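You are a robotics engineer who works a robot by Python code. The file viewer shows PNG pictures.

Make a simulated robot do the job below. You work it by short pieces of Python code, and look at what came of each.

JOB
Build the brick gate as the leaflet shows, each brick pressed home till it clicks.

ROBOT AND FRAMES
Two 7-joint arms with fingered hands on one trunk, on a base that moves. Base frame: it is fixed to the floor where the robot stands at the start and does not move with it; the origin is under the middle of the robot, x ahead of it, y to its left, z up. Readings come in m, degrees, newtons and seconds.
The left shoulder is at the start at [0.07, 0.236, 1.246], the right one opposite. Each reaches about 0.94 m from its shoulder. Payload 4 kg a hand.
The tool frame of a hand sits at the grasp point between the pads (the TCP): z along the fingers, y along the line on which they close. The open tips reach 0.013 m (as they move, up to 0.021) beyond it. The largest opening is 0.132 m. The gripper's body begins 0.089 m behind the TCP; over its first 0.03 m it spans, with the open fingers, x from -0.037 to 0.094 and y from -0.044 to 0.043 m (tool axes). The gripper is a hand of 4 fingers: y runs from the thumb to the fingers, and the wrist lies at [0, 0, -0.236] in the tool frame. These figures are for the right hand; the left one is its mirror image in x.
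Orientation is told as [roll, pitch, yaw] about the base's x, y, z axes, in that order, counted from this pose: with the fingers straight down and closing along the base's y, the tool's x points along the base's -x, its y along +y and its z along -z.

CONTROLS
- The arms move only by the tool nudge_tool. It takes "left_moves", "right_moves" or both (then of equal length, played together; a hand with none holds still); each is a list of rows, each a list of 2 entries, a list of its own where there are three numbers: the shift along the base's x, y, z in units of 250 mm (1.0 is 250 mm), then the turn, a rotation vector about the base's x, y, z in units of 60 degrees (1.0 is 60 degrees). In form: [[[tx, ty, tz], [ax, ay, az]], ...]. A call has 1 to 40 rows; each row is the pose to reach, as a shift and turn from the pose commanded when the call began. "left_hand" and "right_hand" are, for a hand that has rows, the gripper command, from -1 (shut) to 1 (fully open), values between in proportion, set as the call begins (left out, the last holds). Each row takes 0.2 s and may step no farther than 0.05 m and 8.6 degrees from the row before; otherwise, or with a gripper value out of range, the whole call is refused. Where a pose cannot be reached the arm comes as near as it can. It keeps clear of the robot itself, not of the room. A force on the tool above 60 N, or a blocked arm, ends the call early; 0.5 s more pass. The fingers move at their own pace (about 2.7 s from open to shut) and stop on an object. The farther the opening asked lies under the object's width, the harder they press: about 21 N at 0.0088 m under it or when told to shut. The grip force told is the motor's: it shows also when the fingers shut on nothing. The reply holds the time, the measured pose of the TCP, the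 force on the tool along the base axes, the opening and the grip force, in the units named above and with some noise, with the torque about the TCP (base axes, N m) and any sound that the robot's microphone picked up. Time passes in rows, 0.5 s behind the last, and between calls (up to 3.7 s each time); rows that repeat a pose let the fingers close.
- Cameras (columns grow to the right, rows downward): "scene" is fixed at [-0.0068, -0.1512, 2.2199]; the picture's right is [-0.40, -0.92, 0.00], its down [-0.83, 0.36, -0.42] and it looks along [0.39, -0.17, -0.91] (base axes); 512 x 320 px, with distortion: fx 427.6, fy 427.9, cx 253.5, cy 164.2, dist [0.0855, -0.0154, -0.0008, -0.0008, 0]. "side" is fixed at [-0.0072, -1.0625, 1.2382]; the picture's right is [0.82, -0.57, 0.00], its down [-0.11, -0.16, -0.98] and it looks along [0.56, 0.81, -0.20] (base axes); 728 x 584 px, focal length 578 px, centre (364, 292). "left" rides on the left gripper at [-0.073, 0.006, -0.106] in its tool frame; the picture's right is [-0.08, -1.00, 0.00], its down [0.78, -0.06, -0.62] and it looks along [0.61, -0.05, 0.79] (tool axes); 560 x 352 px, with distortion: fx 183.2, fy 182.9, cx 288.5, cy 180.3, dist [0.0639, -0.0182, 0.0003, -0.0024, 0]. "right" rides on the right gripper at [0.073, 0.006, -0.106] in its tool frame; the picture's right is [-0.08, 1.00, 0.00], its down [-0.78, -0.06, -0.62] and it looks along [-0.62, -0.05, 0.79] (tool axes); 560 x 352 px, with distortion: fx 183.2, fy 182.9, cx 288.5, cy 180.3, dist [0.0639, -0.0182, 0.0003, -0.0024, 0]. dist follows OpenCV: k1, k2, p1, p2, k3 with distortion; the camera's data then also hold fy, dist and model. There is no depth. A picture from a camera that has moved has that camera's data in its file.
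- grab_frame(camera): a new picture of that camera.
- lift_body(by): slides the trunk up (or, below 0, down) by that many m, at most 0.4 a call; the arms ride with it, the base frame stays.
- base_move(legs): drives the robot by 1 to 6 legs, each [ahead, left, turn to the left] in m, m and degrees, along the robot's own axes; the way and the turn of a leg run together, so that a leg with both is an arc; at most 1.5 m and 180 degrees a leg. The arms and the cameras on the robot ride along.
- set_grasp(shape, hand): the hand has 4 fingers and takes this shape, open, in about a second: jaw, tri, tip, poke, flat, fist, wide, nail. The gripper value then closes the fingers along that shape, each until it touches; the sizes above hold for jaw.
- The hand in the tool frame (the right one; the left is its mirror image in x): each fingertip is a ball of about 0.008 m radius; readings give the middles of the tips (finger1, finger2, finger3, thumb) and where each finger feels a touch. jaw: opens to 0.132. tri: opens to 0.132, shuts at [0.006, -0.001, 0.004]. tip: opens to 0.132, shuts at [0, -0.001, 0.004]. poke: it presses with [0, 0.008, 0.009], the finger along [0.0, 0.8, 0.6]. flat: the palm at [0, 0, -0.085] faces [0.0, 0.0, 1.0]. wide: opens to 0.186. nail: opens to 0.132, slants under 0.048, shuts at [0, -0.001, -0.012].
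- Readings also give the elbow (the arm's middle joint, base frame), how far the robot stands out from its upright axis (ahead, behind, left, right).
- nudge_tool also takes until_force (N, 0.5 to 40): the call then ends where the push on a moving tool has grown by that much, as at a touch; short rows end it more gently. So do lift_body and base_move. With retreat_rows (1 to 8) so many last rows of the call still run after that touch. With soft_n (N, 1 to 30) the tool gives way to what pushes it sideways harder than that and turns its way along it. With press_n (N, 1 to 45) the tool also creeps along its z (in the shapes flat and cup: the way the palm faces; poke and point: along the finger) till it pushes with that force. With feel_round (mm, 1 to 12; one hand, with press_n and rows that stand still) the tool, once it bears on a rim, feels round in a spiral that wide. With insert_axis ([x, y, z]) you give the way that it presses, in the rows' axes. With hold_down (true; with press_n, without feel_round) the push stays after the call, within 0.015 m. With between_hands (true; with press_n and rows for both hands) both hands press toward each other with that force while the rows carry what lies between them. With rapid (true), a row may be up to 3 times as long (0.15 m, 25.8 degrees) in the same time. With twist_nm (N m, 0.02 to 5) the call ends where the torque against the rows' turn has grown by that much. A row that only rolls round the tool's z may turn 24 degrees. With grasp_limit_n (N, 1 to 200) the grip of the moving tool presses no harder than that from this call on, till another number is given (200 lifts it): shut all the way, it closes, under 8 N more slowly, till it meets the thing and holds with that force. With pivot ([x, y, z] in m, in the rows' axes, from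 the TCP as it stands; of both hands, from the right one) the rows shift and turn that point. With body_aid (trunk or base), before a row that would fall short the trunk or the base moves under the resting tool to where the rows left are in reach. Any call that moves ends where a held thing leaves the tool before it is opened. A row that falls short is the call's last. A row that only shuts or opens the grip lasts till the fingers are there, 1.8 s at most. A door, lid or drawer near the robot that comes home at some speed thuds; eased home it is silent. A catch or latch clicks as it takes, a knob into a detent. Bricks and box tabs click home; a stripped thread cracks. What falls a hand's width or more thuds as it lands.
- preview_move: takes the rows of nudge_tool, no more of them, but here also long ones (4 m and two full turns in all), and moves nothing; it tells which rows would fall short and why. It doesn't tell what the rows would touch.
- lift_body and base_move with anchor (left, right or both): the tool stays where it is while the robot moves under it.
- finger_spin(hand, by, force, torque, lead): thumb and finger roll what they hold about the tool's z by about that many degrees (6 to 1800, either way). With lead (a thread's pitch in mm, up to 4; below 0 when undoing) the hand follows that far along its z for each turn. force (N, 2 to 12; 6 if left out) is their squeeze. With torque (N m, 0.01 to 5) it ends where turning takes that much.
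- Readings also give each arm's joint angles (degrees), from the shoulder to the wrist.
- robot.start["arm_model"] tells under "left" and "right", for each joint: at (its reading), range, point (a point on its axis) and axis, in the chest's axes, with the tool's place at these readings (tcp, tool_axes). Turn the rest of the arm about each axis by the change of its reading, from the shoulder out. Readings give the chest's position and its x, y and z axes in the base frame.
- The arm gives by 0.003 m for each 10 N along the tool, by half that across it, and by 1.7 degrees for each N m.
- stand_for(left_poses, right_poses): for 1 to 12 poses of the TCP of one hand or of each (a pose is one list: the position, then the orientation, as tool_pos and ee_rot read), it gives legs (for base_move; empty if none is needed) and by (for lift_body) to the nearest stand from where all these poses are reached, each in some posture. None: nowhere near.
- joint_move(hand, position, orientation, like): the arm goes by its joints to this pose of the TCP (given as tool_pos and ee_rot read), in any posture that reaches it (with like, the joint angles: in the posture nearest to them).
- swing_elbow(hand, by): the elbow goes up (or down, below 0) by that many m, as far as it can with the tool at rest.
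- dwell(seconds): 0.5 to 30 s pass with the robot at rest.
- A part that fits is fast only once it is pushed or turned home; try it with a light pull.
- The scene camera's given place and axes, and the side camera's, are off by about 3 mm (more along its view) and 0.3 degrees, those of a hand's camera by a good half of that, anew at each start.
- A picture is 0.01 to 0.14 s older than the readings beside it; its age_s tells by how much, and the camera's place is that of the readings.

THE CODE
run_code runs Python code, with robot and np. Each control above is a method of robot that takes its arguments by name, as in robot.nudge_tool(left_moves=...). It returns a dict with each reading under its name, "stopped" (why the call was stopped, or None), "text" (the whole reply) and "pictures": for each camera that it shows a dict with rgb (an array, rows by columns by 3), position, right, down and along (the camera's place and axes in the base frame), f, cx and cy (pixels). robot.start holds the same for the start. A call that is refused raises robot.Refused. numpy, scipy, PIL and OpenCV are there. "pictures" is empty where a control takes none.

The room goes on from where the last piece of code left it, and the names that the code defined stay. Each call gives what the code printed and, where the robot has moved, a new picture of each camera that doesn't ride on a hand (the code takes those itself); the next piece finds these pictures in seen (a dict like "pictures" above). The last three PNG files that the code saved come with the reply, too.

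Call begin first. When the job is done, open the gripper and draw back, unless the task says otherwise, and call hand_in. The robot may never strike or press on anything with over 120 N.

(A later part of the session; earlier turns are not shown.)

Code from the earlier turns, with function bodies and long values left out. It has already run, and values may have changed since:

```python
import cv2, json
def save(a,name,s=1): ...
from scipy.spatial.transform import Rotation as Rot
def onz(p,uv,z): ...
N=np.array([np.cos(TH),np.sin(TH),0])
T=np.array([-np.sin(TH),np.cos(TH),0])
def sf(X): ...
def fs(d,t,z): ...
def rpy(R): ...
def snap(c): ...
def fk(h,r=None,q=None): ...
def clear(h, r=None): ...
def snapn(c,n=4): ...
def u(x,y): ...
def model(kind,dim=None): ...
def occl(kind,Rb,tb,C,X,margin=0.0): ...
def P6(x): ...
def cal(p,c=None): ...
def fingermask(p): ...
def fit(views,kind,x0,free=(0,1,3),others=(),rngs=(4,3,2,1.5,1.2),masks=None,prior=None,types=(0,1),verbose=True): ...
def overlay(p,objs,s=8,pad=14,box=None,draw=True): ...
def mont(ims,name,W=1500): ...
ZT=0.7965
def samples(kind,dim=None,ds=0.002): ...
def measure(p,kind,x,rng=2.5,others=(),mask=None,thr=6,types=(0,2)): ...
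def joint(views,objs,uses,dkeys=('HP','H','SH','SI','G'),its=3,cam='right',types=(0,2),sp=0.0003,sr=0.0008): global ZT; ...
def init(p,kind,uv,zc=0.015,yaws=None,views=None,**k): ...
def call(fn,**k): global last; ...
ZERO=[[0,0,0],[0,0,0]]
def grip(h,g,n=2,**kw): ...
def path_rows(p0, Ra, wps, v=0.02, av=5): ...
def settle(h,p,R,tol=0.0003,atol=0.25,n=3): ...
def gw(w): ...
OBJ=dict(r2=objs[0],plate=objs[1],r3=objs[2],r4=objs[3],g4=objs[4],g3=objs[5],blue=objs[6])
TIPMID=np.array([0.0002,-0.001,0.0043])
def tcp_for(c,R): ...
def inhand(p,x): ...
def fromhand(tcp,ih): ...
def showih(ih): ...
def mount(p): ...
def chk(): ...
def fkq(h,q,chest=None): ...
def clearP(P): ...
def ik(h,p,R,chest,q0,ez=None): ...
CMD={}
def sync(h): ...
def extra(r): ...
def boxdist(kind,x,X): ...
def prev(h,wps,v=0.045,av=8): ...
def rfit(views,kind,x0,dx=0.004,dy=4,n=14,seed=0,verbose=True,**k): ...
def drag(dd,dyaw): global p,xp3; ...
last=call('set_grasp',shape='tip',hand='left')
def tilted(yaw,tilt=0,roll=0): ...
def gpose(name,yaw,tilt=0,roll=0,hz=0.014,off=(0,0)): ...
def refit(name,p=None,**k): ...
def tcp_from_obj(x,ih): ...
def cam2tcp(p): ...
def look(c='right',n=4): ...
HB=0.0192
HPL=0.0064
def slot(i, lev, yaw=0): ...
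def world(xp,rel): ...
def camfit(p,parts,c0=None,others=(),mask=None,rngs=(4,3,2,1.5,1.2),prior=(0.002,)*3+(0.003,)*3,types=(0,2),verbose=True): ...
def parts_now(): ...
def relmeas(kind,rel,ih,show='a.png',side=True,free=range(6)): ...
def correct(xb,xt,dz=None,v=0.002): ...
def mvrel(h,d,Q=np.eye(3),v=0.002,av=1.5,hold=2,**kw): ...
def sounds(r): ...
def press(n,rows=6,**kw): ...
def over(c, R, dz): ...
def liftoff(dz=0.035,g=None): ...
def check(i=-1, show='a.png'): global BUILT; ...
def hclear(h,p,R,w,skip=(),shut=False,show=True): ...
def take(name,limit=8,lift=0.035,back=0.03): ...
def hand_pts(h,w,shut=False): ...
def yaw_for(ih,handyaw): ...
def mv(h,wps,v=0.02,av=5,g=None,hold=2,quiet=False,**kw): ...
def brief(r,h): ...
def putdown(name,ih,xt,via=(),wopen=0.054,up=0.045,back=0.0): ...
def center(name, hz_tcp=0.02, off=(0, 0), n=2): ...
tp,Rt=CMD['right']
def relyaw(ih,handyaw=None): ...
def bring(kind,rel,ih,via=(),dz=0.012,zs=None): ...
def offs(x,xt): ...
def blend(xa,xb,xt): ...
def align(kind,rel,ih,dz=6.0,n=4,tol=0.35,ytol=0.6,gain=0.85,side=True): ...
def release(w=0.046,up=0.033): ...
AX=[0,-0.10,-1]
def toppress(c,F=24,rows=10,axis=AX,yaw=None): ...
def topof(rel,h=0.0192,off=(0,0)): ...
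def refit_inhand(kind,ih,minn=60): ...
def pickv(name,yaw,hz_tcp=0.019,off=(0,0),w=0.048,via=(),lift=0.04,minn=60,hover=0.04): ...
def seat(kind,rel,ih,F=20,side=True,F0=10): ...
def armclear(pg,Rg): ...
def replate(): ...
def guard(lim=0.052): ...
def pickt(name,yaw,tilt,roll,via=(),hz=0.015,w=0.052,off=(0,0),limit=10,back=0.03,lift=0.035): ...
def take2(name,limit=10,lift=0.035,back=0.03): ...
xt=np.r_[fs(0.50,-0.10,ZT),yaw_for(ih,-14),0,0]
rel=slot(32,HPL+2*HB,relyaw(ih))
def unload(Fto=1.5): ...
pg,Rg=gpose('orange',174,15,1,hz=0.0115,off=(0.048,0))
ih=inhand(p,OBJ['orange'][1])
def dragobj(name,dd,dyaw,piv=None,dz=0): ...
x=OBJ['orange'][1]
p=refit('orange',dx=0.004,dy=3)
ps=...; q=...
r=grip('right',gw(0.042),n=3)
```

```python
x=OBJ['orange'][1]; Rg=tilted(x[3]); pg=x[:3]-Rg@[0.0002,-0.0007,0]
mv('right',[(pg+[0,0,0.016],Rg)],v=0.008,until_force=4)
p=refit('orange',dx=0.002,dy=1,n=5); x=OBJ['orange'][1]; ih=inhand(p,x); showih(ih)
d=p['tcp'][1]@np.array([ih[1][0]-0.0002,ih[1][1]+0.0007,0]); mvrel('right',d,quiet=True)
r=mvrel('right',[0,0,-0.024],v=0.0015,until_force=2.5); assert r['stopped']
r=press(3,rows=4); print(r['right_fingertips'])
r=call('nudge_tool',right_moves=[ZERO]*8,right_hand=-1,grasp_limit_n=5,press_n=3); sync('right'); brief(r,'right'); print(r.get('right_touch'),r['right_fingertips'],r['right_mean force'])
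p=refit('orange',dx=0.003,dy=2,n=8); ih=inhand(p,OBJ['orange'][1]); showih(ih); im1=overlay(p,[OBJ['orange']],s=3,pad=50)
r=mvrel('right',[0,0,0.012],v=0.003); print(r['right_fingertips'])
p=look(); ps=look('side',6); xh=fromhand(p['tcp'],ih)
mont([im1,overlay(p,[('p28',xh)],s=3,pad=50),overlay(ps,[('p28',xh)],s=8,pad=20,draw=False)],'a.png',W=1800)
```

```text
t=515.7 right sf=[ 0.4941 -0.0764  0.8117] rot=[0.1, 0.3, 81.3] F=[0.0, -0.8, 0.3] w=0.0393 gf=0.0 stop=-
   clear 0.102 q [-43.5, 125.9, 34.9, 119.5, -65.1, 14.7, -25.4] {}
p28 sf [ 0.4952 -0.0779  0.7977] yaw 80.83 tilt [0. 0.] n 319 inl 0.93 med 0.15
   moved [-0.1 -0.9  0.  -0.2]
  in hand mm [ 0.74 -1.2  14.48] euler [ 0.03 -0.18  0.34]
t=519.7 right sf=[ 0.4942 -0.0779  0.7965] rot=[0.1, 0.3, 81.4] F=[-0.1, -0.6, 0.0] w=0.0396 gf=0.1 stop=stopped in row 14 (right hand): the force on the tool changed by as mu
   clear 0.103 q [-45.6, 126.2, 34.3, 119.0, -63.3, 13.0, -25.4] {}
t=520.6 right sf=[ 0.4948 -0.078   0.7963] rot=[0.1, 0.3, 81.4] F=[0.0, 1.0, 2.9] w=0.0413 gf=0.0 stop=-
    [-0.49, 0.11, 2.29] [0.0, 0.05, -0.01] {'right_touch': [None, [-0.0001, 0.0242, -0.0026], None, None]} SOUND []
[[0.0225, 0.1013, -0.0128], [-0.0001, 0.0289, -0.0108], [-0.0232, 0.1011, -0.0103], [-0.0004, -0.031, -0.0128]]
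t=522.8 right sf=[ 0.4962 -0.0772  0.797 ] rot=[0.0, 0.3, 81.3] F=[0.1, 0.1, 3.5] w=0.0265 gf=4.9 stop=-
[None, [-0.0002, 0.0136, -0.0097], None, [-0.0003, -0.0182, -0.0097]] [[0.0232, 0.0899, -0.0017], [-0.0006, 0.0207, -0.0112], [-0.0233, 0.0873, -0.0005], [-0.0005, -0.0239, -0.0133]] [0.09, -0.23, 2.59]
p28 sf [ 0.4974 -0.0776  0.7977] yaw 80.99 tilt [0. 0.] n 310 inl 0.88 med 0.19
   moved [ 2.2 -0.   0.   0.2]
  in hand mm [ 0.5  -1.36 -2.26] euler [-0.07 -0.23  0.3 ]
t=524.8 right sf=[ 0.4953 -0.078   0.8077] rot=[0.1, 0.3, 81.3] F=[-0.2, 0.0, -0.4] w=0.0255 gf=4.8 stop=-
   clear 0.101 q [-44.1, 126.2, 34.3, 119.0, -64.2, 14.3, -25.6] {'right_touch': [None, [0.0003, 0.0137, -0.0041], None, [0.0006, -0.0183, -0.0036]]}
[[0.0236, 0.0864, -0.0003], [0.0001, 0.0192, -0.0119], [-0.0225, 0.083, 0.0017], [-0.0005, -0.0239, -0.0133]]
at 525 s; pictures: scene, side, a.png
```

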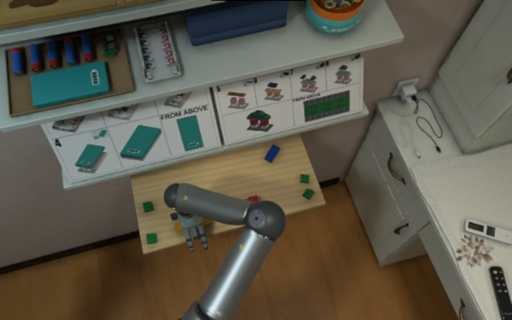

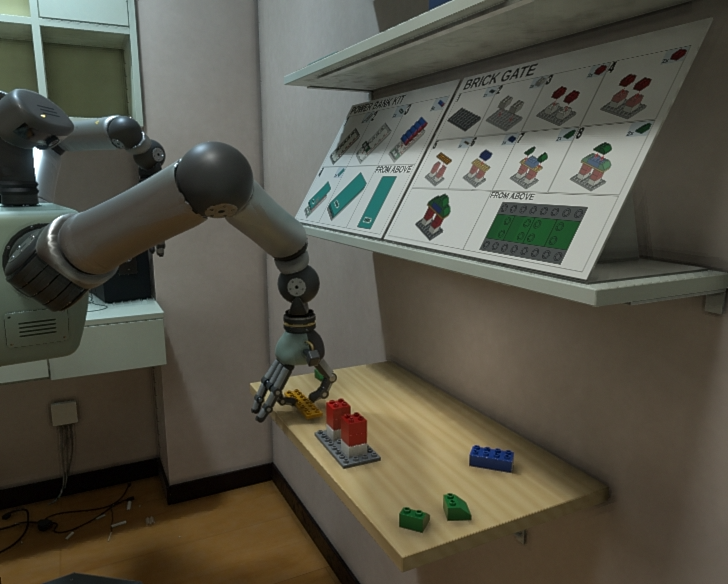

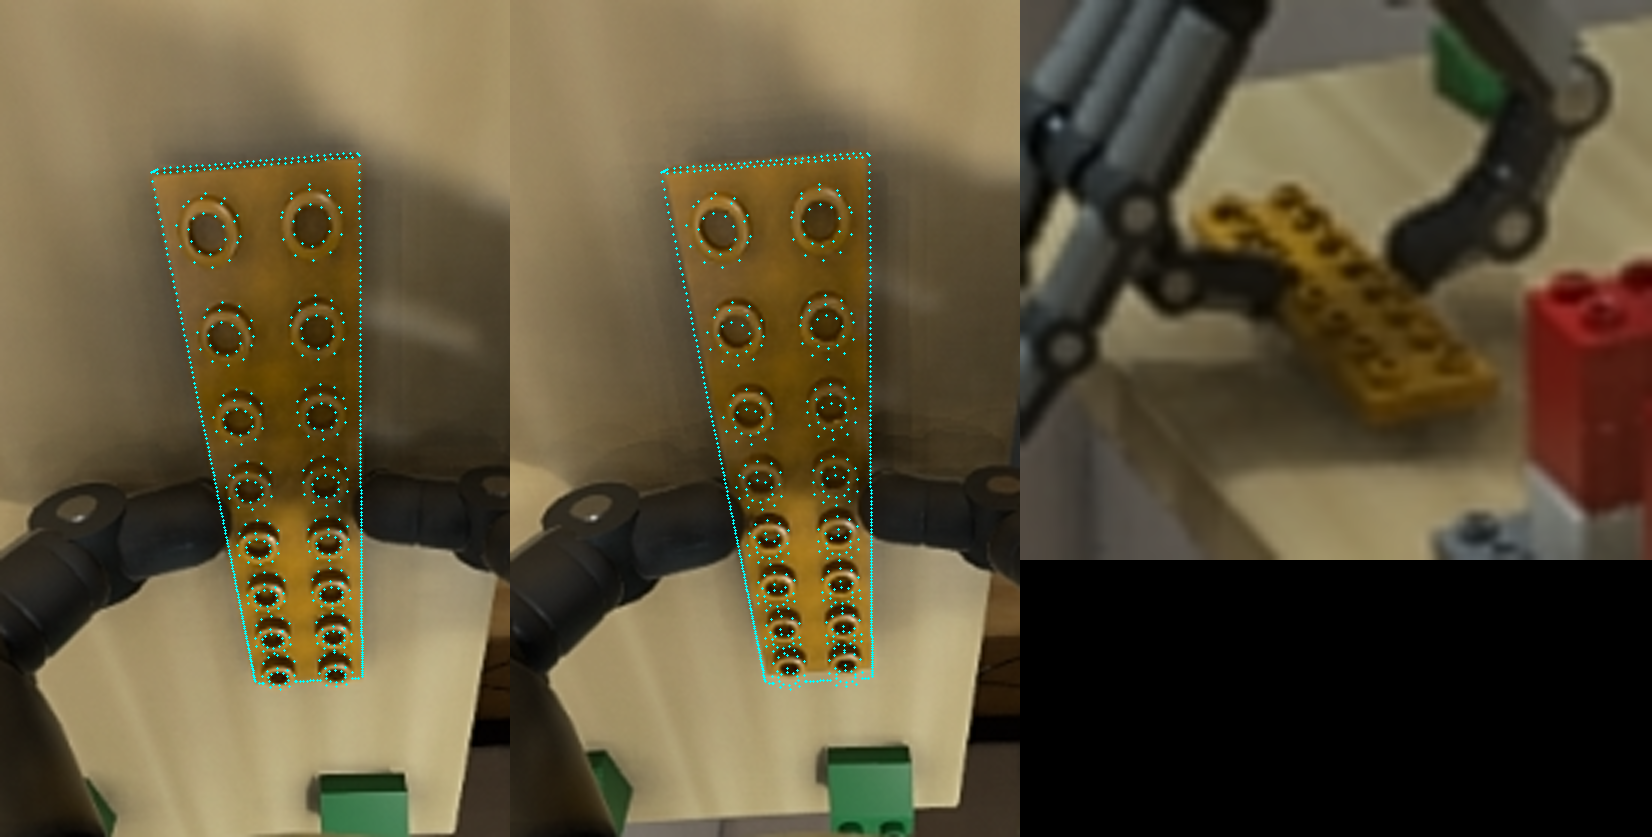

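```python
def ih6(kind,ih,show='b.png'):
    p=look(); x,_=fit([p],kind,fromhand(p['tcp'],ih),free=range(6),masks=[fingermask(p)],rngs=(3,2,1.5,1.2)); ih2=inhand(p,x); showih(ih2)
    if show: mont([overlay(p,[(kind,x)],s=4,pad=20)],show)
    return ih2
ih1=ih6('p28',ih)
r=call('dwell',seconds=8); brief(r,'right'); print(r.get('right_touch'))
ih2=ih6('p28',ih1)
```

```text
p28 sf [ 0.498  -0.0784  0.8049] yaw 81.08 tilt [ 0.07 -0.95] n 304 inl 0.87 med 0.17
  in hand mm [ 0.42 -1.51  1.35] euler [ 0.92 -0.45  0.15]
t=532.8 right sf=[ 0.4954 -0.078   0.8076] rot=[0.1, 0.3, 81.3] F=[-0.1, -0.4, -0.1] w=0.0247 gf=4.6 stop=-
[None, [-0.0002, 0.014, -0.0054], None, [0.0001, -0.0186, -0.0047]]
p28 sf [ 0.4982 -0.0784  0.8048] yaw 81.1 tilt [ 0.21 -0.42] n 301 inl 0.92 med 0.15
  in hand mm [ 0.43 -1.69  1.34] euler [ 0.38 -0.51  0.13]
at 533 s; pictures: scene, side, b.png
```

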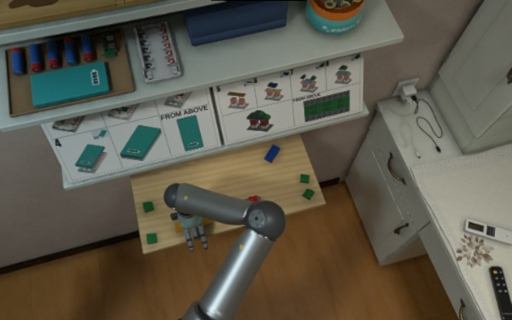

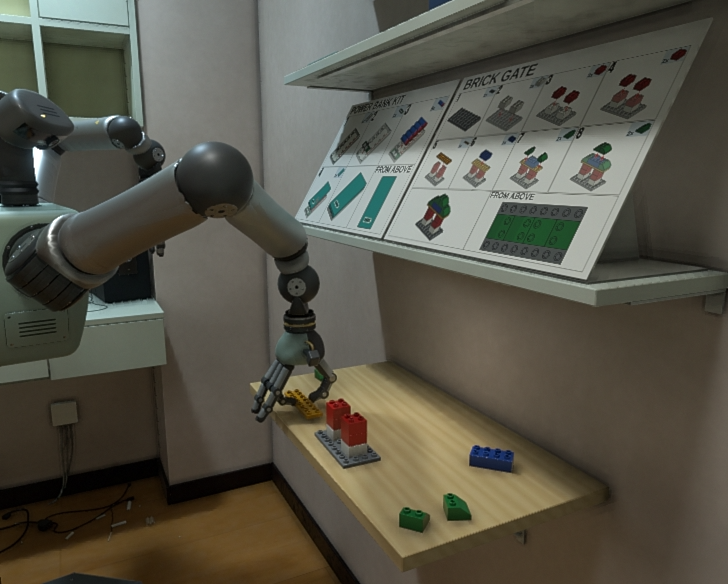

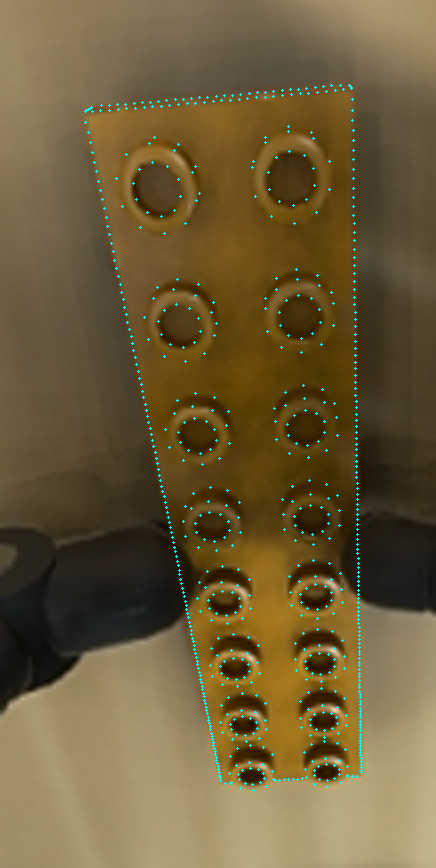

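```python
mvrel('right',-0.02*T+[0,0,0.006],v=0.008,quiet=True); ih=ih6('p28',ih2,show=None)
assert ih[1][2]<0.0022
del OBJ['orange']
rel=slot(0,HPL+3*HB,0); xt=world(OBJ['plate'][1],rel); pg,Rg=tcp_from_obj(xt,ih); print(rpy(Rg),sf(pg)); armclear(pg+[0,0,0.02],Rg)
tp,Rt=CMD['right']; mv('right',[(np.r_[tp[:2],pg[2]+0.018],Rt)],v=0.008,quiet=True); ih=ih6('p28',ih,show=None)
mv('right',[(pg+[0,0,0.018],Rg)],v=0.008); ih=ih6('p28',ih)
xa,xb,xt,q=relmeas('p28',rel,ih)
```

```text
p28 sf [ 0.4982 -0.0979  0.8093] yaw 81.14 tilt [-0.14 -3.31] n 299 inl 0.89 med 0.14
  in hand mm [ 0.46 -1.02  2.38] euler [ 3.27 -0.47  0.1 ]
Traceback (most recent call last):
  File "code69", line 3, in <module>
    assert ih[1][2]<0.0022
           ^^^^^^^^^^^^^^^
AssertionError
at 534 s; pictures: scene, side
```

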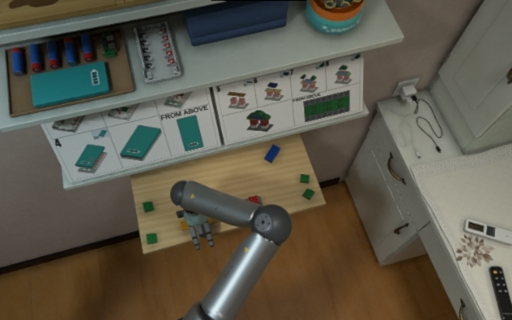

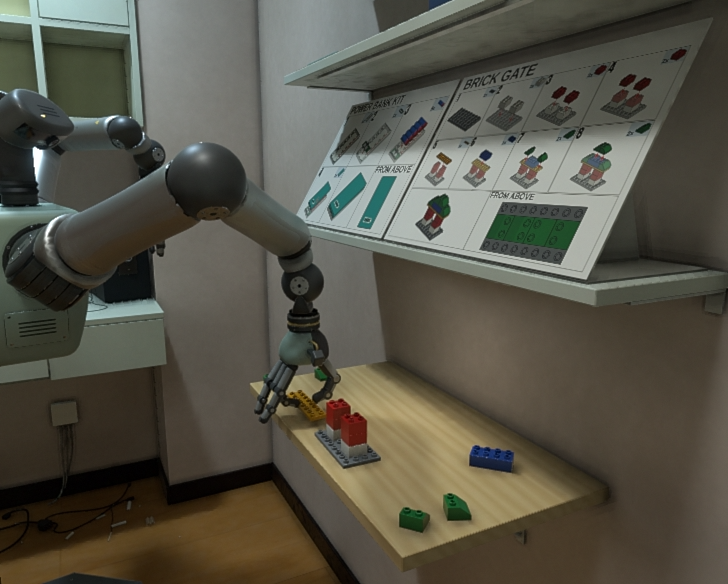

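```python
print(last.get('right_touch'),last['right_gripper_width'],last['right_gripper_force'])
r=mvrel('right',[0,0,-0.018],v=0.002,until_force=2); print(r.get('right_touch'))
assert r['stopped']
r=grip('right',gw(0.044),n=3); sync('right'); mvrel('right',[0,0,0.04],v=0.008)
OBJ['orange']=('p28',np.r_[fs(0.498,-0.098,ZT),81,0,0]); p=refit('orange',dx=0.003,dy=2,n=8)
# front edge of the work shelf from this picture
save(p['rgb'],'a.png',2)
```

```text
[None, [-0.0003, 0.015, -0.0028], None, [-0.0002, -0.018, -0.0039]] 0.0224 5.3
t=536.7 right sf=[ 0.4963 -0.0981  0.8015] rot=[0.1, 0.3, 81.3] F=[0.1, -0.1, 0.0] w=0.0228 gf=5.0 stop=stopped in row 10 (right hand): the force on the tool changed by as mu
   clear 0.102 q [-43.1, 124.0, 31.9, 118.2, -64.3, 13.5, -28.8] {'right_touch': [None, [0.0001, 0.0141, -0.0037], None, [-0.0003, -0.0178, -0.0039]]}
[None, [0.0001, 0.0141, -0.0037], None, [-0.0003, -0.0178, -0.0039]]
t=540.8 right sf=[ 0.4954 -0.0977  0.8402] rot=[0.1, 0.3, 81.4] F=[0.2, 0.5, -0.2] w=0.0424 gf=0.0 stop=-
   clear 0.094 q [-37.4, 124.3, 32.4, 118.4, -68.2, 18.2, -29.3] {}
p28 sf [ 0.4988 -0.0978  0.7977] yaw 81.24 tilt [0. 0.] n 321 inl 0.89 med 0.16
   moved [0.8 0.1 0.  0.2]
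at 541 s; pictures: scene, side, a.png
```

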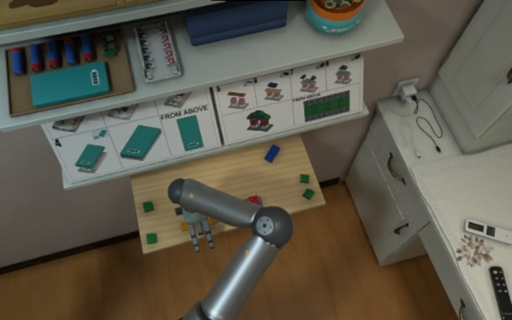

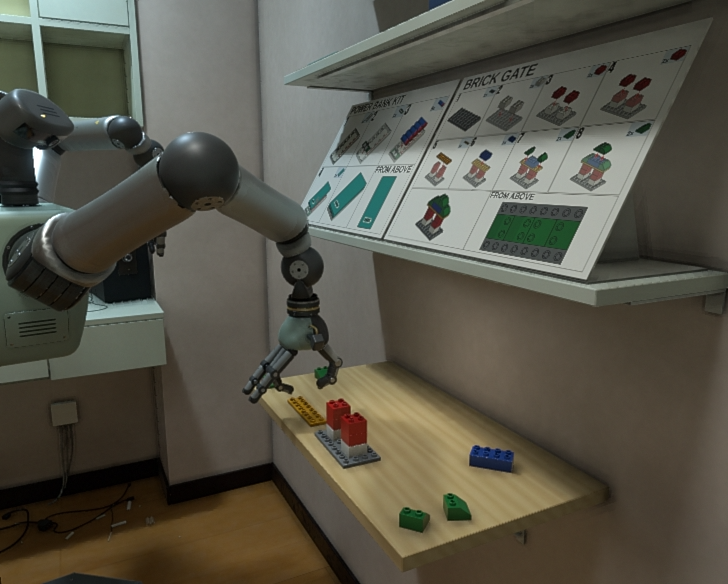

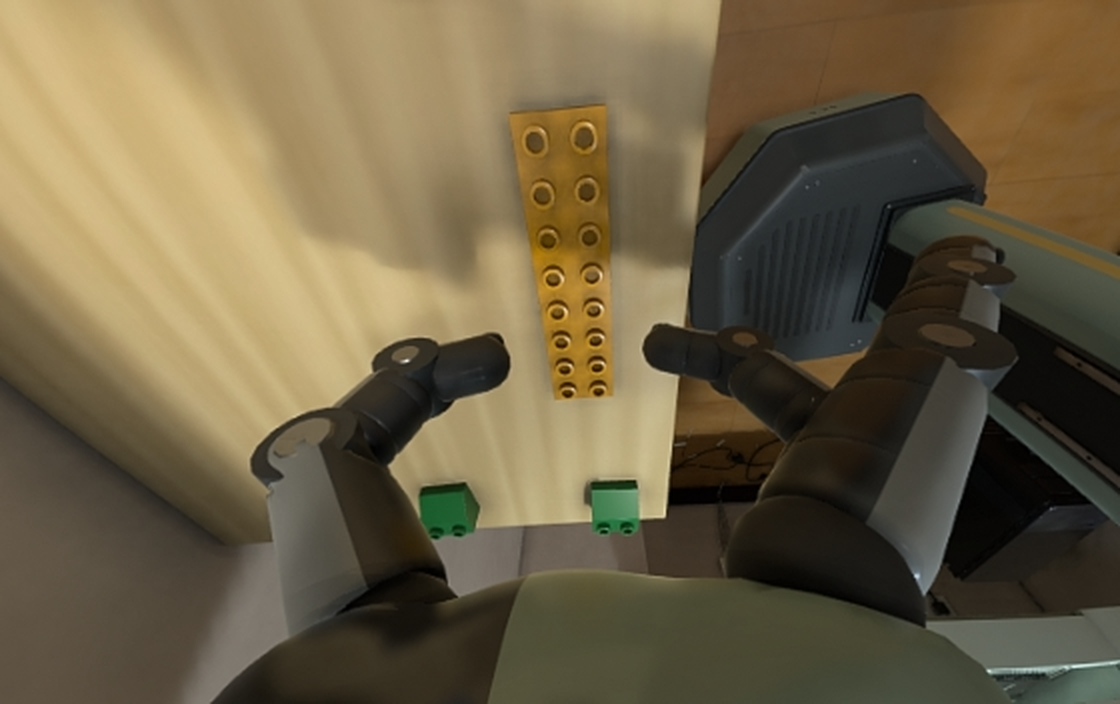

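```python
g=p['rgb'].astype(float); pts=[]
for y in range(5,250,10):
    x0=int(round(np.interp(y,[0,125,258],[360,345,333]))); row=g[y,x0-6:x0+7].sum(1); d=np.abs(np.diff(row)); j=d.argmax()
    if 0<j<len(d)-1: pts.append((x0-6+j+0.5+(d[j+1]-d[j-1])/(d[j-1]+d[j]+d[j+1]),y))
E=sf(onz(p,pts,ZT-0.0005)); print(E[:,:2].T.round(4))
EDGE=float(np.median(E[:,0])); print(EDGE)
call('set_grasp',shape='tip',hand='right'); r=grip('right',gw(0.044),n=3)
pg,Rg=gpose('orange',82,0,1,hz=0.0115,off=(0.016,0))
mv('right',[(pg+[0,0,0.02],Rg),(pg+[0,0,0.005],Rg)],v=0.006,until_force=4,quiet=True)
r=mv('right',[(pg-[0,0,0.005],Rg)],v=0.001,until_force=2); assert r['stopped']
r=grip('right',-1,n=4,grasp_limit_n=12); brief(r,'right'); print(r.get('right_touch'),r['right_mean force'])
p=refit('orange',dx=0.003,dy=2,n=6)
p=dragobj('orange',0.01*T,-45)
p=dragobj('orange',0.005*T,-8-OBJ['orange'][1][3])
save(p['rgb'],'a.png',2)
```

```text
[[ 0.4481  0.4481  0.448   0.4486  0.4489  0.4489  0.4482  0.4481  0.448   0.4481  0.448   0.4477  0.4477  0.4481  0.448   0.448   0.4457  0.4443  0.446
   0.4481  0.4481  0.4481  0.4478  0.4478  0.4477]
 [-0.1794 -0.1752 -0.1708 -0.1661 -0.1612 -0.156  -0.1504 -0.1445 -0.1382 -0.1315 -0.1243 -0.1166 -0.1084 -0.0995 -0.0899 -0.0796 -0.0682 -0.0559 -0.0429
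  -0.0287 -0.0129  0.0044  0.0234  0.0444  0.0677]]
0.4480261801832744
t=548.6 right sf=[ 0.4974 -0.0808  0.8159] rot=[1.0, -0.1, 81.1] F=[0.0, 0.0, -0.2] w=0.0446 gf=0.1 stop=stopped in row 8 (right hand): the force on the tool changed by as muc
   clear 0.094 q [-42.6, 127.0, 33.1, 117.7, -64.1, 16.9, -26.6] {}
t=550.8 right sf=[ 0.4972 -0.0802  0.816 ] rot=[1.1, 0.0, 81.3] F=[-1.7, 0.6, 3.7] w=0.0245 gf=7.2 stop=-
[None, [0.0015, 0.0135, 0.0114], None, [-0.0002, -0.0166, 0.01]] [-0.24, 0.19, 2.05]
p28 sf [ 0.4983 -0.0978  0.7977] yaw 80.36 tilt [0. 0.] n 279 inl 0.87 med 0.15
   moved [-0.5  0.1  0.  -0.9]
t=555.0 right sf=[ 0.4981 -0.0692  0.8174] rot=[0.4, -0.1, 36.3] F=[0.0, 0.9, 5.0] w=0.0209 gf=12.5 stop=-
   clear 0.095 q [-44.9, 126.0, 37.5, 118.1, -66.2, 15.8, 19.4] {'right_touch': [None, [-0.0021, 0.0119, 0.0122], None, [0.0017, -0.0177, 0.0123]]}
   F [-0.05, 0.66, 6.31]
p28 sf [ 0.4896 -0.0833  0.7977] yaw 36.9 tilt [0. 0.] n 263 inl 0.82 med 0.19
   moved [ 3.1 -0.9  0.   1.5]
t=559.0 right sf=[ 0.499  -0.0658  0.8179] rot=[0.3, -0.2, -8.6] F=[1.5, -0.8, 6.6] w=0.0209 gf=12.1 stop=-
   clear 0.097 q [-47.5, 125.0, 41.3, 118.3, -68.4, 14.5, 64.7] {'right_touch': [None, [-0.0025, 0.0124, 0.012], None, [0.0024, -0.0177, 0.0117]]}
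   F [0.87, 0.04, 6.35]
p28 sf [ 0.4822 -0.0677  0.7977] yaw -7.66 tilt [0. 0.] n 253 inl 0.85 med 0.2
   moved [-1.1  0.9  0.   0.3]
at 559 s; pictures: scene, side, a.png
```

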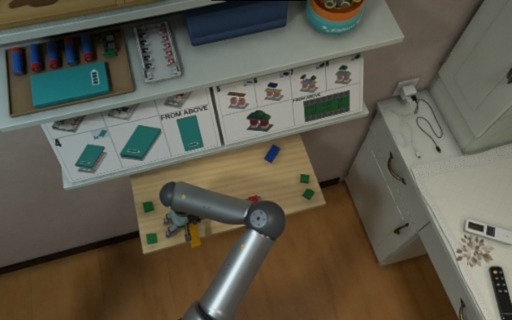

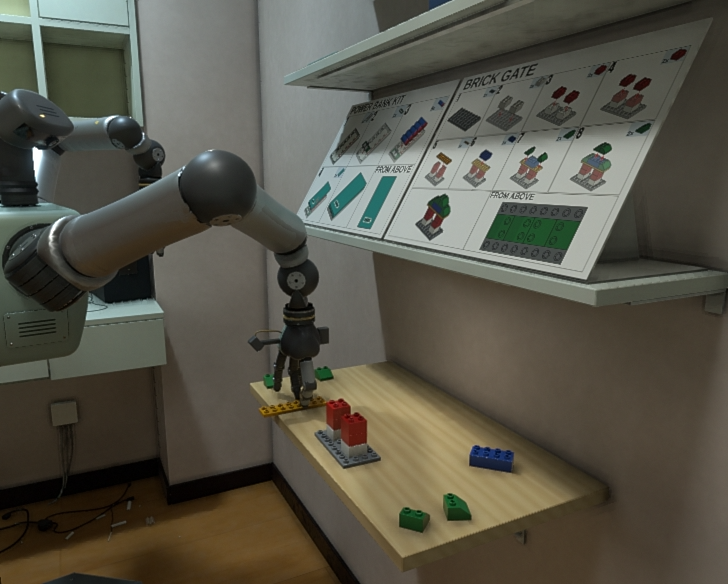

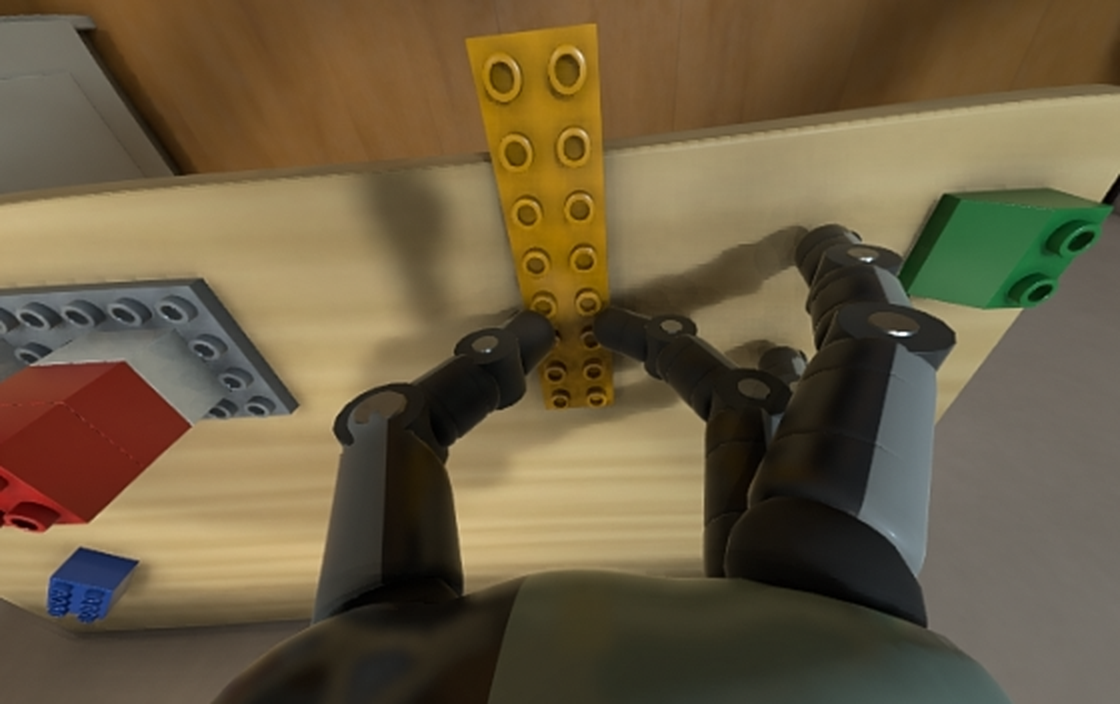

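```python
cur=sf(OBJ['orange'][1][:3]); p=dragobj('orange',(EDGE+0.013-cur[0])*N-0.022*T,0)
mvrel('right',[0,0,0.001],quiet=True)
r=grip('right',gw(0.046),n=3); sync('right'); mvrel('right',[0,0,0.025],v=0.005)
p=refit('orange',dx=0.003,dy=2,n=6); cur=sf(OBJ['orange'][1][:3]); offo=((EDGE-0.0145)-cur[0],0); print(offo)
pg,Rg=gpose('orange',-8,0,2,hz=0.0030,off=offo); print(sf(pg)); hclear('right',pg,Rg,0.046,skip=['orange'],shut=True)
mv('right',[(pg+[0,0,0.03],Rg)],v=0.008)
r=mv('right',[(pg,Rg)],v=0.003,until_force=3)
p=refit('orange',dx=0.002,dy=1,n=5); ih=inhand(p,OBJ['orange'][1]); showih(ih); ps=look('side',6)
mont([overlay(p,[OBJ['orange']],s=4,pad=50),overlay(ps,[OBJ['orange']],s=8,pad=25,draw=False)],'a.png',W=1800)
```

```text
t=561.5 right sf=[ 0.479  -0.0857  0.8169] rot=[0.5, -0.3, -8.9] F=[1.8, 1.5, 5.0] w=0.0206 gf=11.5 stop=-
   clear 0.117 q [-41.3, 121.4, 35.3, 122.3, -68.1, 13.8, 63.6] {'right_touch': [None, [-0.0016, 0.0133, 0.012], None, [0.0023, -0.0175, 0.012]]}
   F [1.79, 1.29, 5.59]
p28 sf [ 0.4612 -0.0889  0.7977] yaw -8.21 tilt [0. 0.] n 269 inl 0.8 med 0.23
   moved [ 0.3  0.8  0.  -0.5]
t=566.8 right sf=[ 0.4782 -0.0871  0.8402] rot=[0.6, -0.1, -8.8] F=[-0.1, 0.0, 0.3] w=0.0461 gf=0.1 stop=-
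   clear 0.113 q [-37.8, 121.4, 35.7, 122.6, -70.5, 17.0, 63.5] {}
p28 sf [ 0.4625 -0.0886  0.7977] yaw -8.19 tilt [0. 0.] n 297 inl 0.83 med 0.18
   moved [1.4 0.1 0.  0. ]
(np.float64(-0.028996119878180404), 0)
[ 0.4337 -0.0876  0.8051]
   hand clearance mm [('table', -7), ('g1', 29), ('plate', 61), ('gate', 61)]
t=568.9 right sf=[ 0.4327 -0.089   0.8331] rot=[2.2, 0.0, -8.3] F=[-0.7, -0.3, -0.2] w=0.0461 gf=0.1 stop=-
   clear 0.157 q [-30.9, 115.7, 30.4, 131.1, -71.0, 15.1, 65.4] {}
t=571.9 right sf=[ 0.4328 -0.0881  0.8049] rot=[2.2, 0.0, -8.3] F=[0.5, 0.8, 0.2] w=0.0461 gf=0.0 stop=-
   clear 0.162 q [-35.0, 115.8, 28.9, 130.9, -67.6, 10.9, 65.2] {}
p28 sf [ 0.4632 -0.0895  0.7977] yaw -8.19 tilt [0. 0.] n 320 inl 0.82 med 0.22
   moved [ 0.6 -1.   0.   0. ]
  in hand mm [-29.48  -0.4    6.93] euler [ 2.24 -0.01 -0.22]
at 572 s; pictures: scene, side, a.png
```

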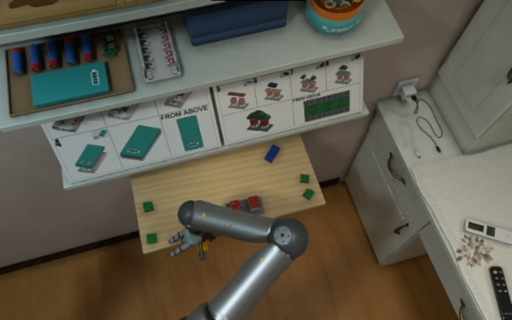

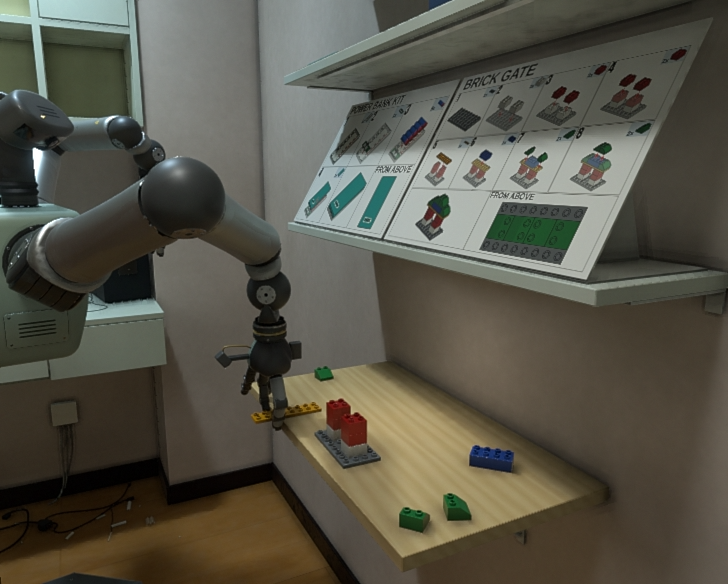

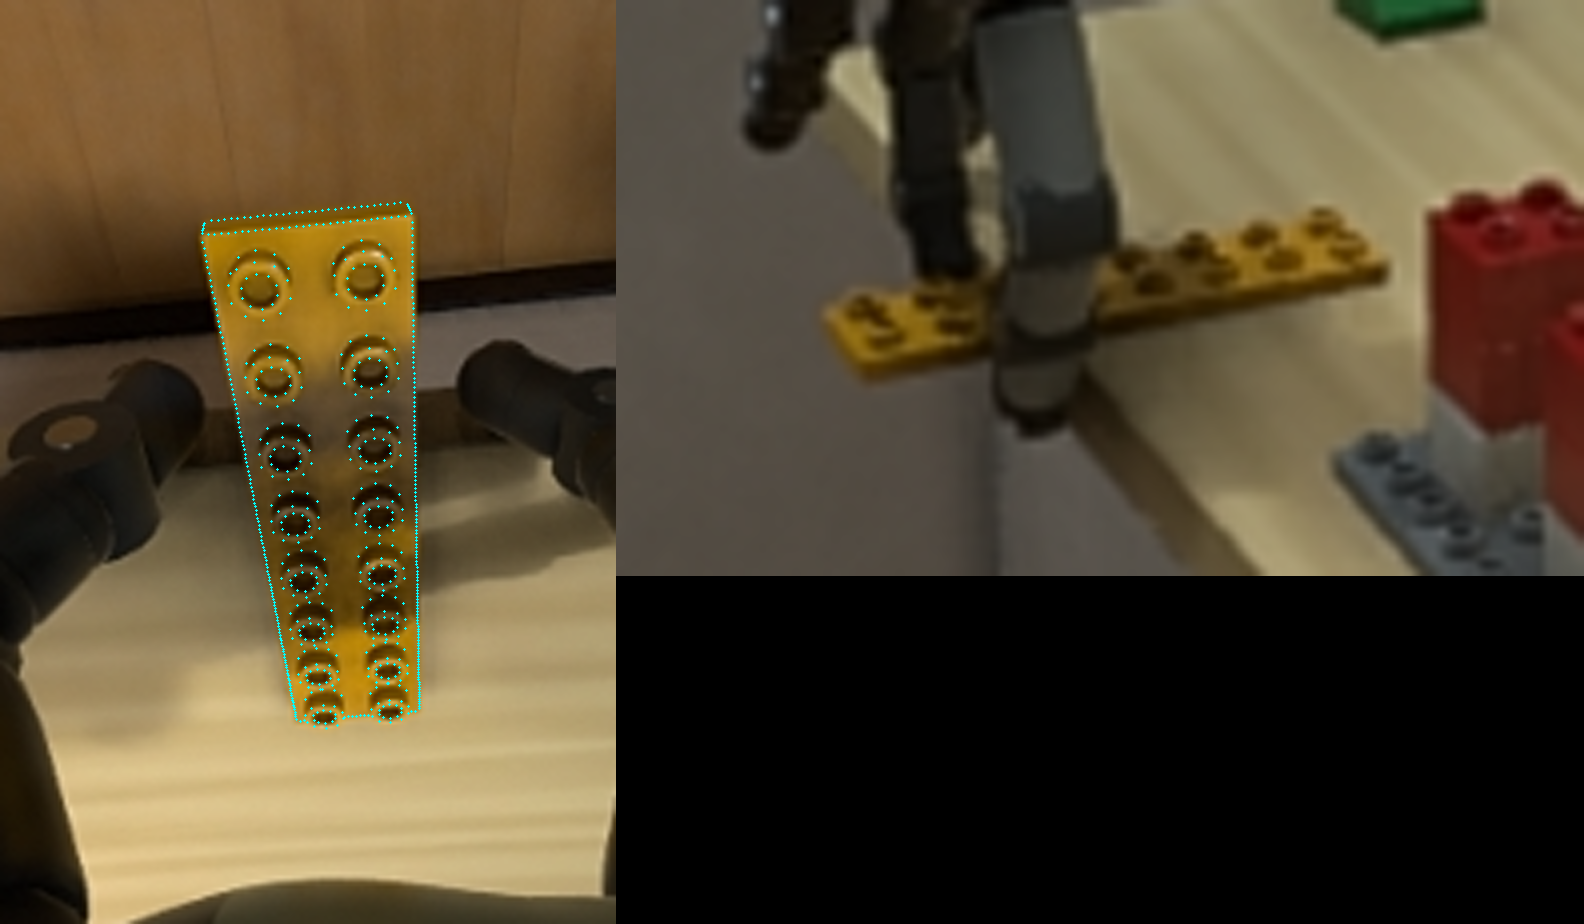

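```python
r=grip('right',-1,n=5,grasp_limit_n=12); brief(r,'right'); print(r.get('right_touch'),r['right_fingertips'],r['right_mean force'])
ih=ih6('p28',ih,show=None)
t=r.get('right_touch'); assert t and t[1] and t[3] and r['right_gripper_width']>0.024
mvrel('right',[0,0,0.004],v=0.0015); ih=ih6('p28',ih)
```

```text
t=574.3 right sf=[ 0.4327 -0.0879  0.8052] rot=[2.3, 0.0, -8.3] F=[-0.1, 0.1, 0.8] w=0.0262 gf=11.8 stop=-
[None, [0.0, 0.0164, 0.0047], [-0.0232, 0.0858, 0.0084], [-0.0001, -0.0157, 0.0036]] [[0.0228, 0.0842, 0.0008], [-0.0001, 0.0212, 0.0044], [-0.023, 0.0852, 0.0008], [-0.0001, -0.0216, 0.0035]] [0.1, 0.05, 0.3]
p28 sf [ 0.4627 -0.0886  0.7988] yaw -8.58 tilt [0.36 0.22] n 307 inl 0.94 med 0.1
  in hand mm [-28.98   0.32   6.13] euler [2.01 0.26 0.19]
t=575.8 right sf=[ 0.4328 -0.0893  0.8091] rot=[2.2, 0.0, -8.3] F=[0.1, -0.3, -0.2] w=0.0262 gf=12.5 stop=-
   clear 0.162 q [-34.4, 115.8, 29.0, 130.9, -67.9, 11.4, 65.3] {'right_touch': [None, [-0.0002, 0.0164, 0.0052], None, [0.0004, -0.0149, 0.0034]]}
p28 sf [ 0.4626 -0.0885  0.8008] yaw -8.48 tilt [0.43 1.34] n 311 inl 0.96 med 0.1
  in hand mm [-29.05   0.3    6.78] euler [2.01 1.4  0.2 ]
at 576 s; pictures: scene, side, b.png
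```

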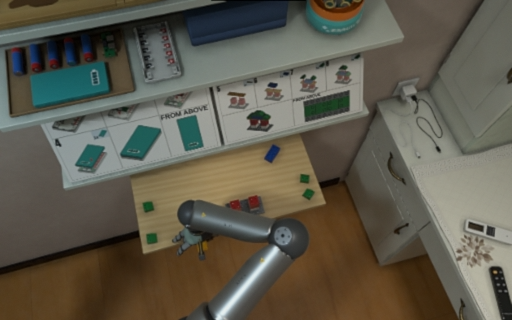

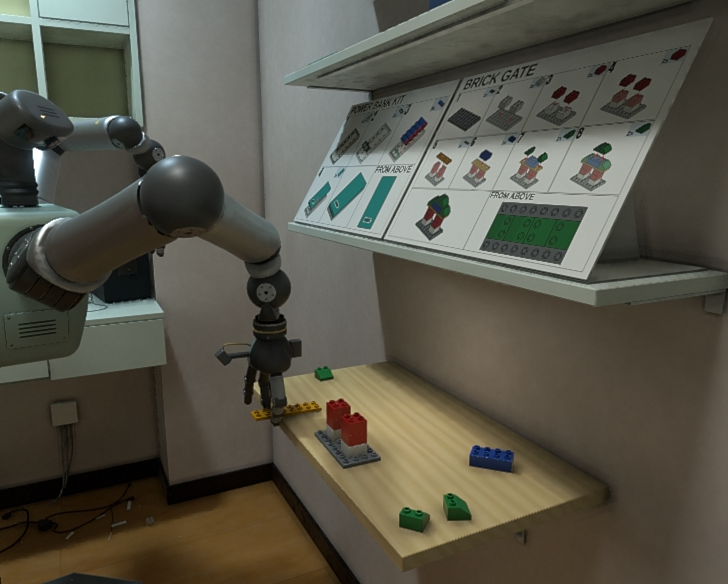

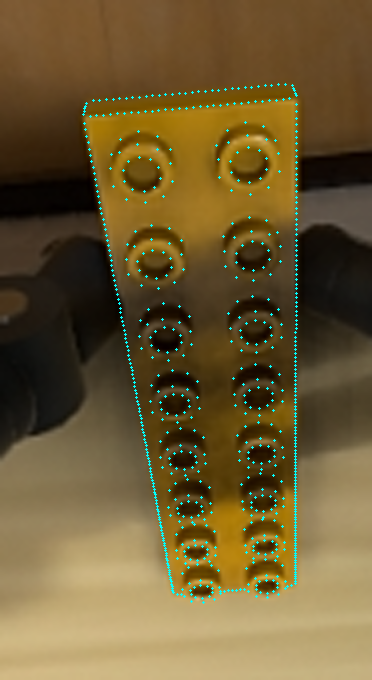

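```python
r=grip('right',-1,n=4,grasp_limit_n=200); brief(r,'right'); print(r.get('right_touch')); ih=ih6('p28',ih,show=None)
r=call('dwell',seconds=5); ih=ih6('p28',ih,show=None)
tp,Rt=CMD['right']; mv('right',[(tp+[0,0,0.012],Rt),(tp+[0,0,0.014]+0.04*N,Rt)],v=0.006); ih=ih6('p28',ih)
```

```text
t=576.7 right sf=[ 0.4328 -0.0893  0.809 ] rot=[2.2, 0.0, -8.3] F=[0.2, -0.2, 0.7] w=0.0265 gf=21.1 stop=-
[None, [-0.0004, 0.0157, 0.0058], None, [0.0008, -0.0153, 0.0034]]
p28 sf [ 0.4625 -0.0883  0.801 ] yaw -8.59 tilt [0.11 1.55] n 314 inl 0.96 med 0.15
  in hand mm [-28.97   0.52   6.43] euler [2.35 1.55 0.33]
p28 sf [ 0.4624 -0.0883  0.8011] yaw -8.59 tilt [0.12 1.58] n 314 inl 0.96 med 0.15
  in hand mm [-28.92   0.52   6.37] euler [2.34 1.58 0.33]
t=584.4 right sf=[ 0.4727 -0.0879  0.8225] rot=[2.2, 0.0, -8.3] F=[-0.4, -0.5, -0.6] w=0.0265 gf=20.4 stop=-
   clear 0.121 q [-36.6, 121.1, 30.7, 123.2, -65.9, 15.8, 62.5] {'right_touch': [None, [-0.0001, 0.016, 0.0055], None, [-0.0003, -0.0154, 0.0048]]}
p28 sf [ 0.5024 -0.0874  0.8159] yaw -8.51 tilt [-0.01  1.54] n 318 inl 0.92 med 0.15
  in hand mm [-29.19   0.47   6.66] euler [2.44 1.4  0.29]
at 584 s; pictures: scene, side, b.png
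```

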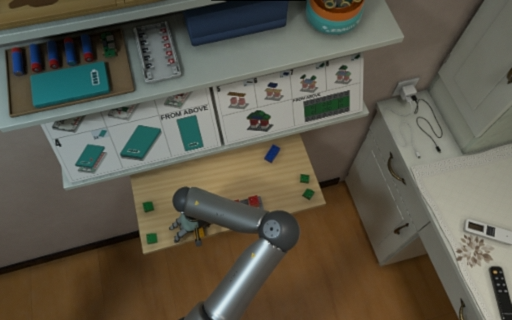

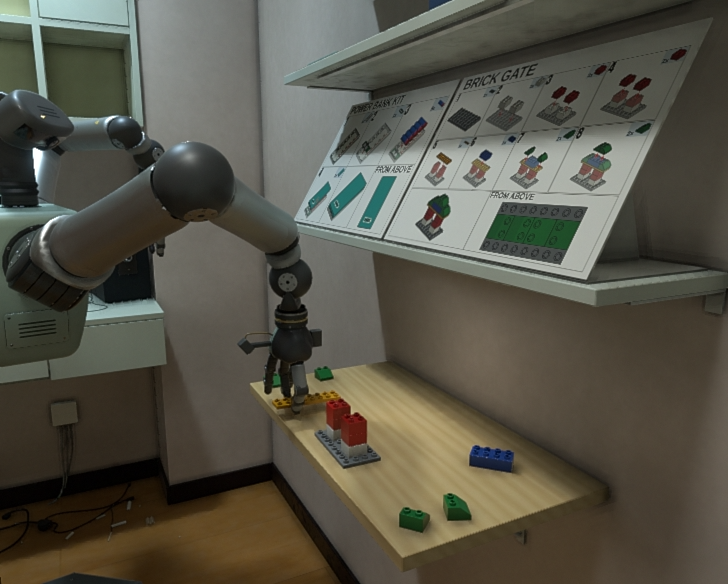

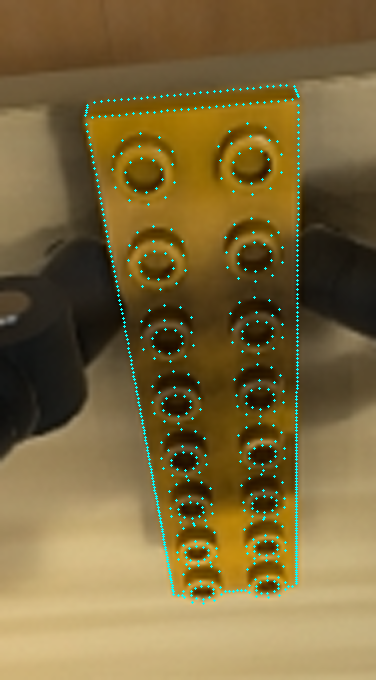

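```python
OBJ.pop('orange',None)
rel=slot(0,HPL+3*HB,0); xt=world(OBJ['plate'][1],rel); pg,Rg=tcp_from_obj(xt,ih); print(rpy(Rg),sf(pg)); armclear(pg+[0,0,0.025],Rg)
tp,Rt=CMD['right']; mv('right',[(fs(0.49,-0.10,pg[2]+0.025),Rt),(fs(0.50,-0.13,pg[2]+0.025),Rg)],v=0.012,av=5,quiet=True); ih=ih6('p28',ih,show=None)
pg,Rg=tcp_from_obj(xt,ih); mv('right',[(pg+[0,0,0.025],Rg),(pg+[0,0,0.013],Rg)],v=0.01); ih=ih6('p28',ih,show=None)
xa,xb,xt,q=relmeas('p28',rel,ih)
```

```text
[ 2.4384 -1.4061 80.1937] [ 0.505  -0.2891  0.8677]
   arm clearance,ik err [(0.065, 0.0), (0.065, 0.0), (0.065, 0.01)] [-23. 115.  17.  91. -84.  25. -70.]
p28 sf [ 0.5016 -0.1025  0.8852] yaw 79.8 tilt [-0.21  0.  ] n 321 inl 0.92 med 0.15
  in hand mm [-29.03   0.49   6.6 ] euler [2.71 1.68 0.35]
t=594.6 right sf=[ 0.5051 -0.2894  0.8784] rot=[2.7, -1.7, 80.1] F=[0.1, 0.2, 0.4] w=0.0264 gf=21.4 stop=-
   clear 0.069 q [-18.2, 123.5, 1.6, 95.3, -69.0, 32.3, -63.8] {'right_touch': [None, [0.0009, 0.0162, 0.0052], None, [-0.0003, -0.0151, 0.0036]]}
p28 sf [ 0.5039 -0.2607  0.873 ] yaw 79.92 tilt [0.06 0.24] n 318 inl 0.94 med 0.14
  in hand mm [-29.06   0.48   6.63] euler [2.55 1.7  0.35]
  camfit right [-1.81 -0.33  0.34 -0.52 -2.75  0.68] n 271 inl 0.87 med 0.17
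   hand cam  off mm (along,across,up) [-1.07 -0.97 10.68] yaw -0.17 tilt [ 0.15 -0.03]
  camfit side [ 0.79  0.22  0.08 -0.01  0.03 -0.01] n 597 inl 0.84 med 0.17
   two cams  off mm (along,across,up) [-0.99 -0.95 10.55] yaw -0.13 tilt [ 0.36 -0.05]
at 595 s; pictures: scene, side, a.png
```

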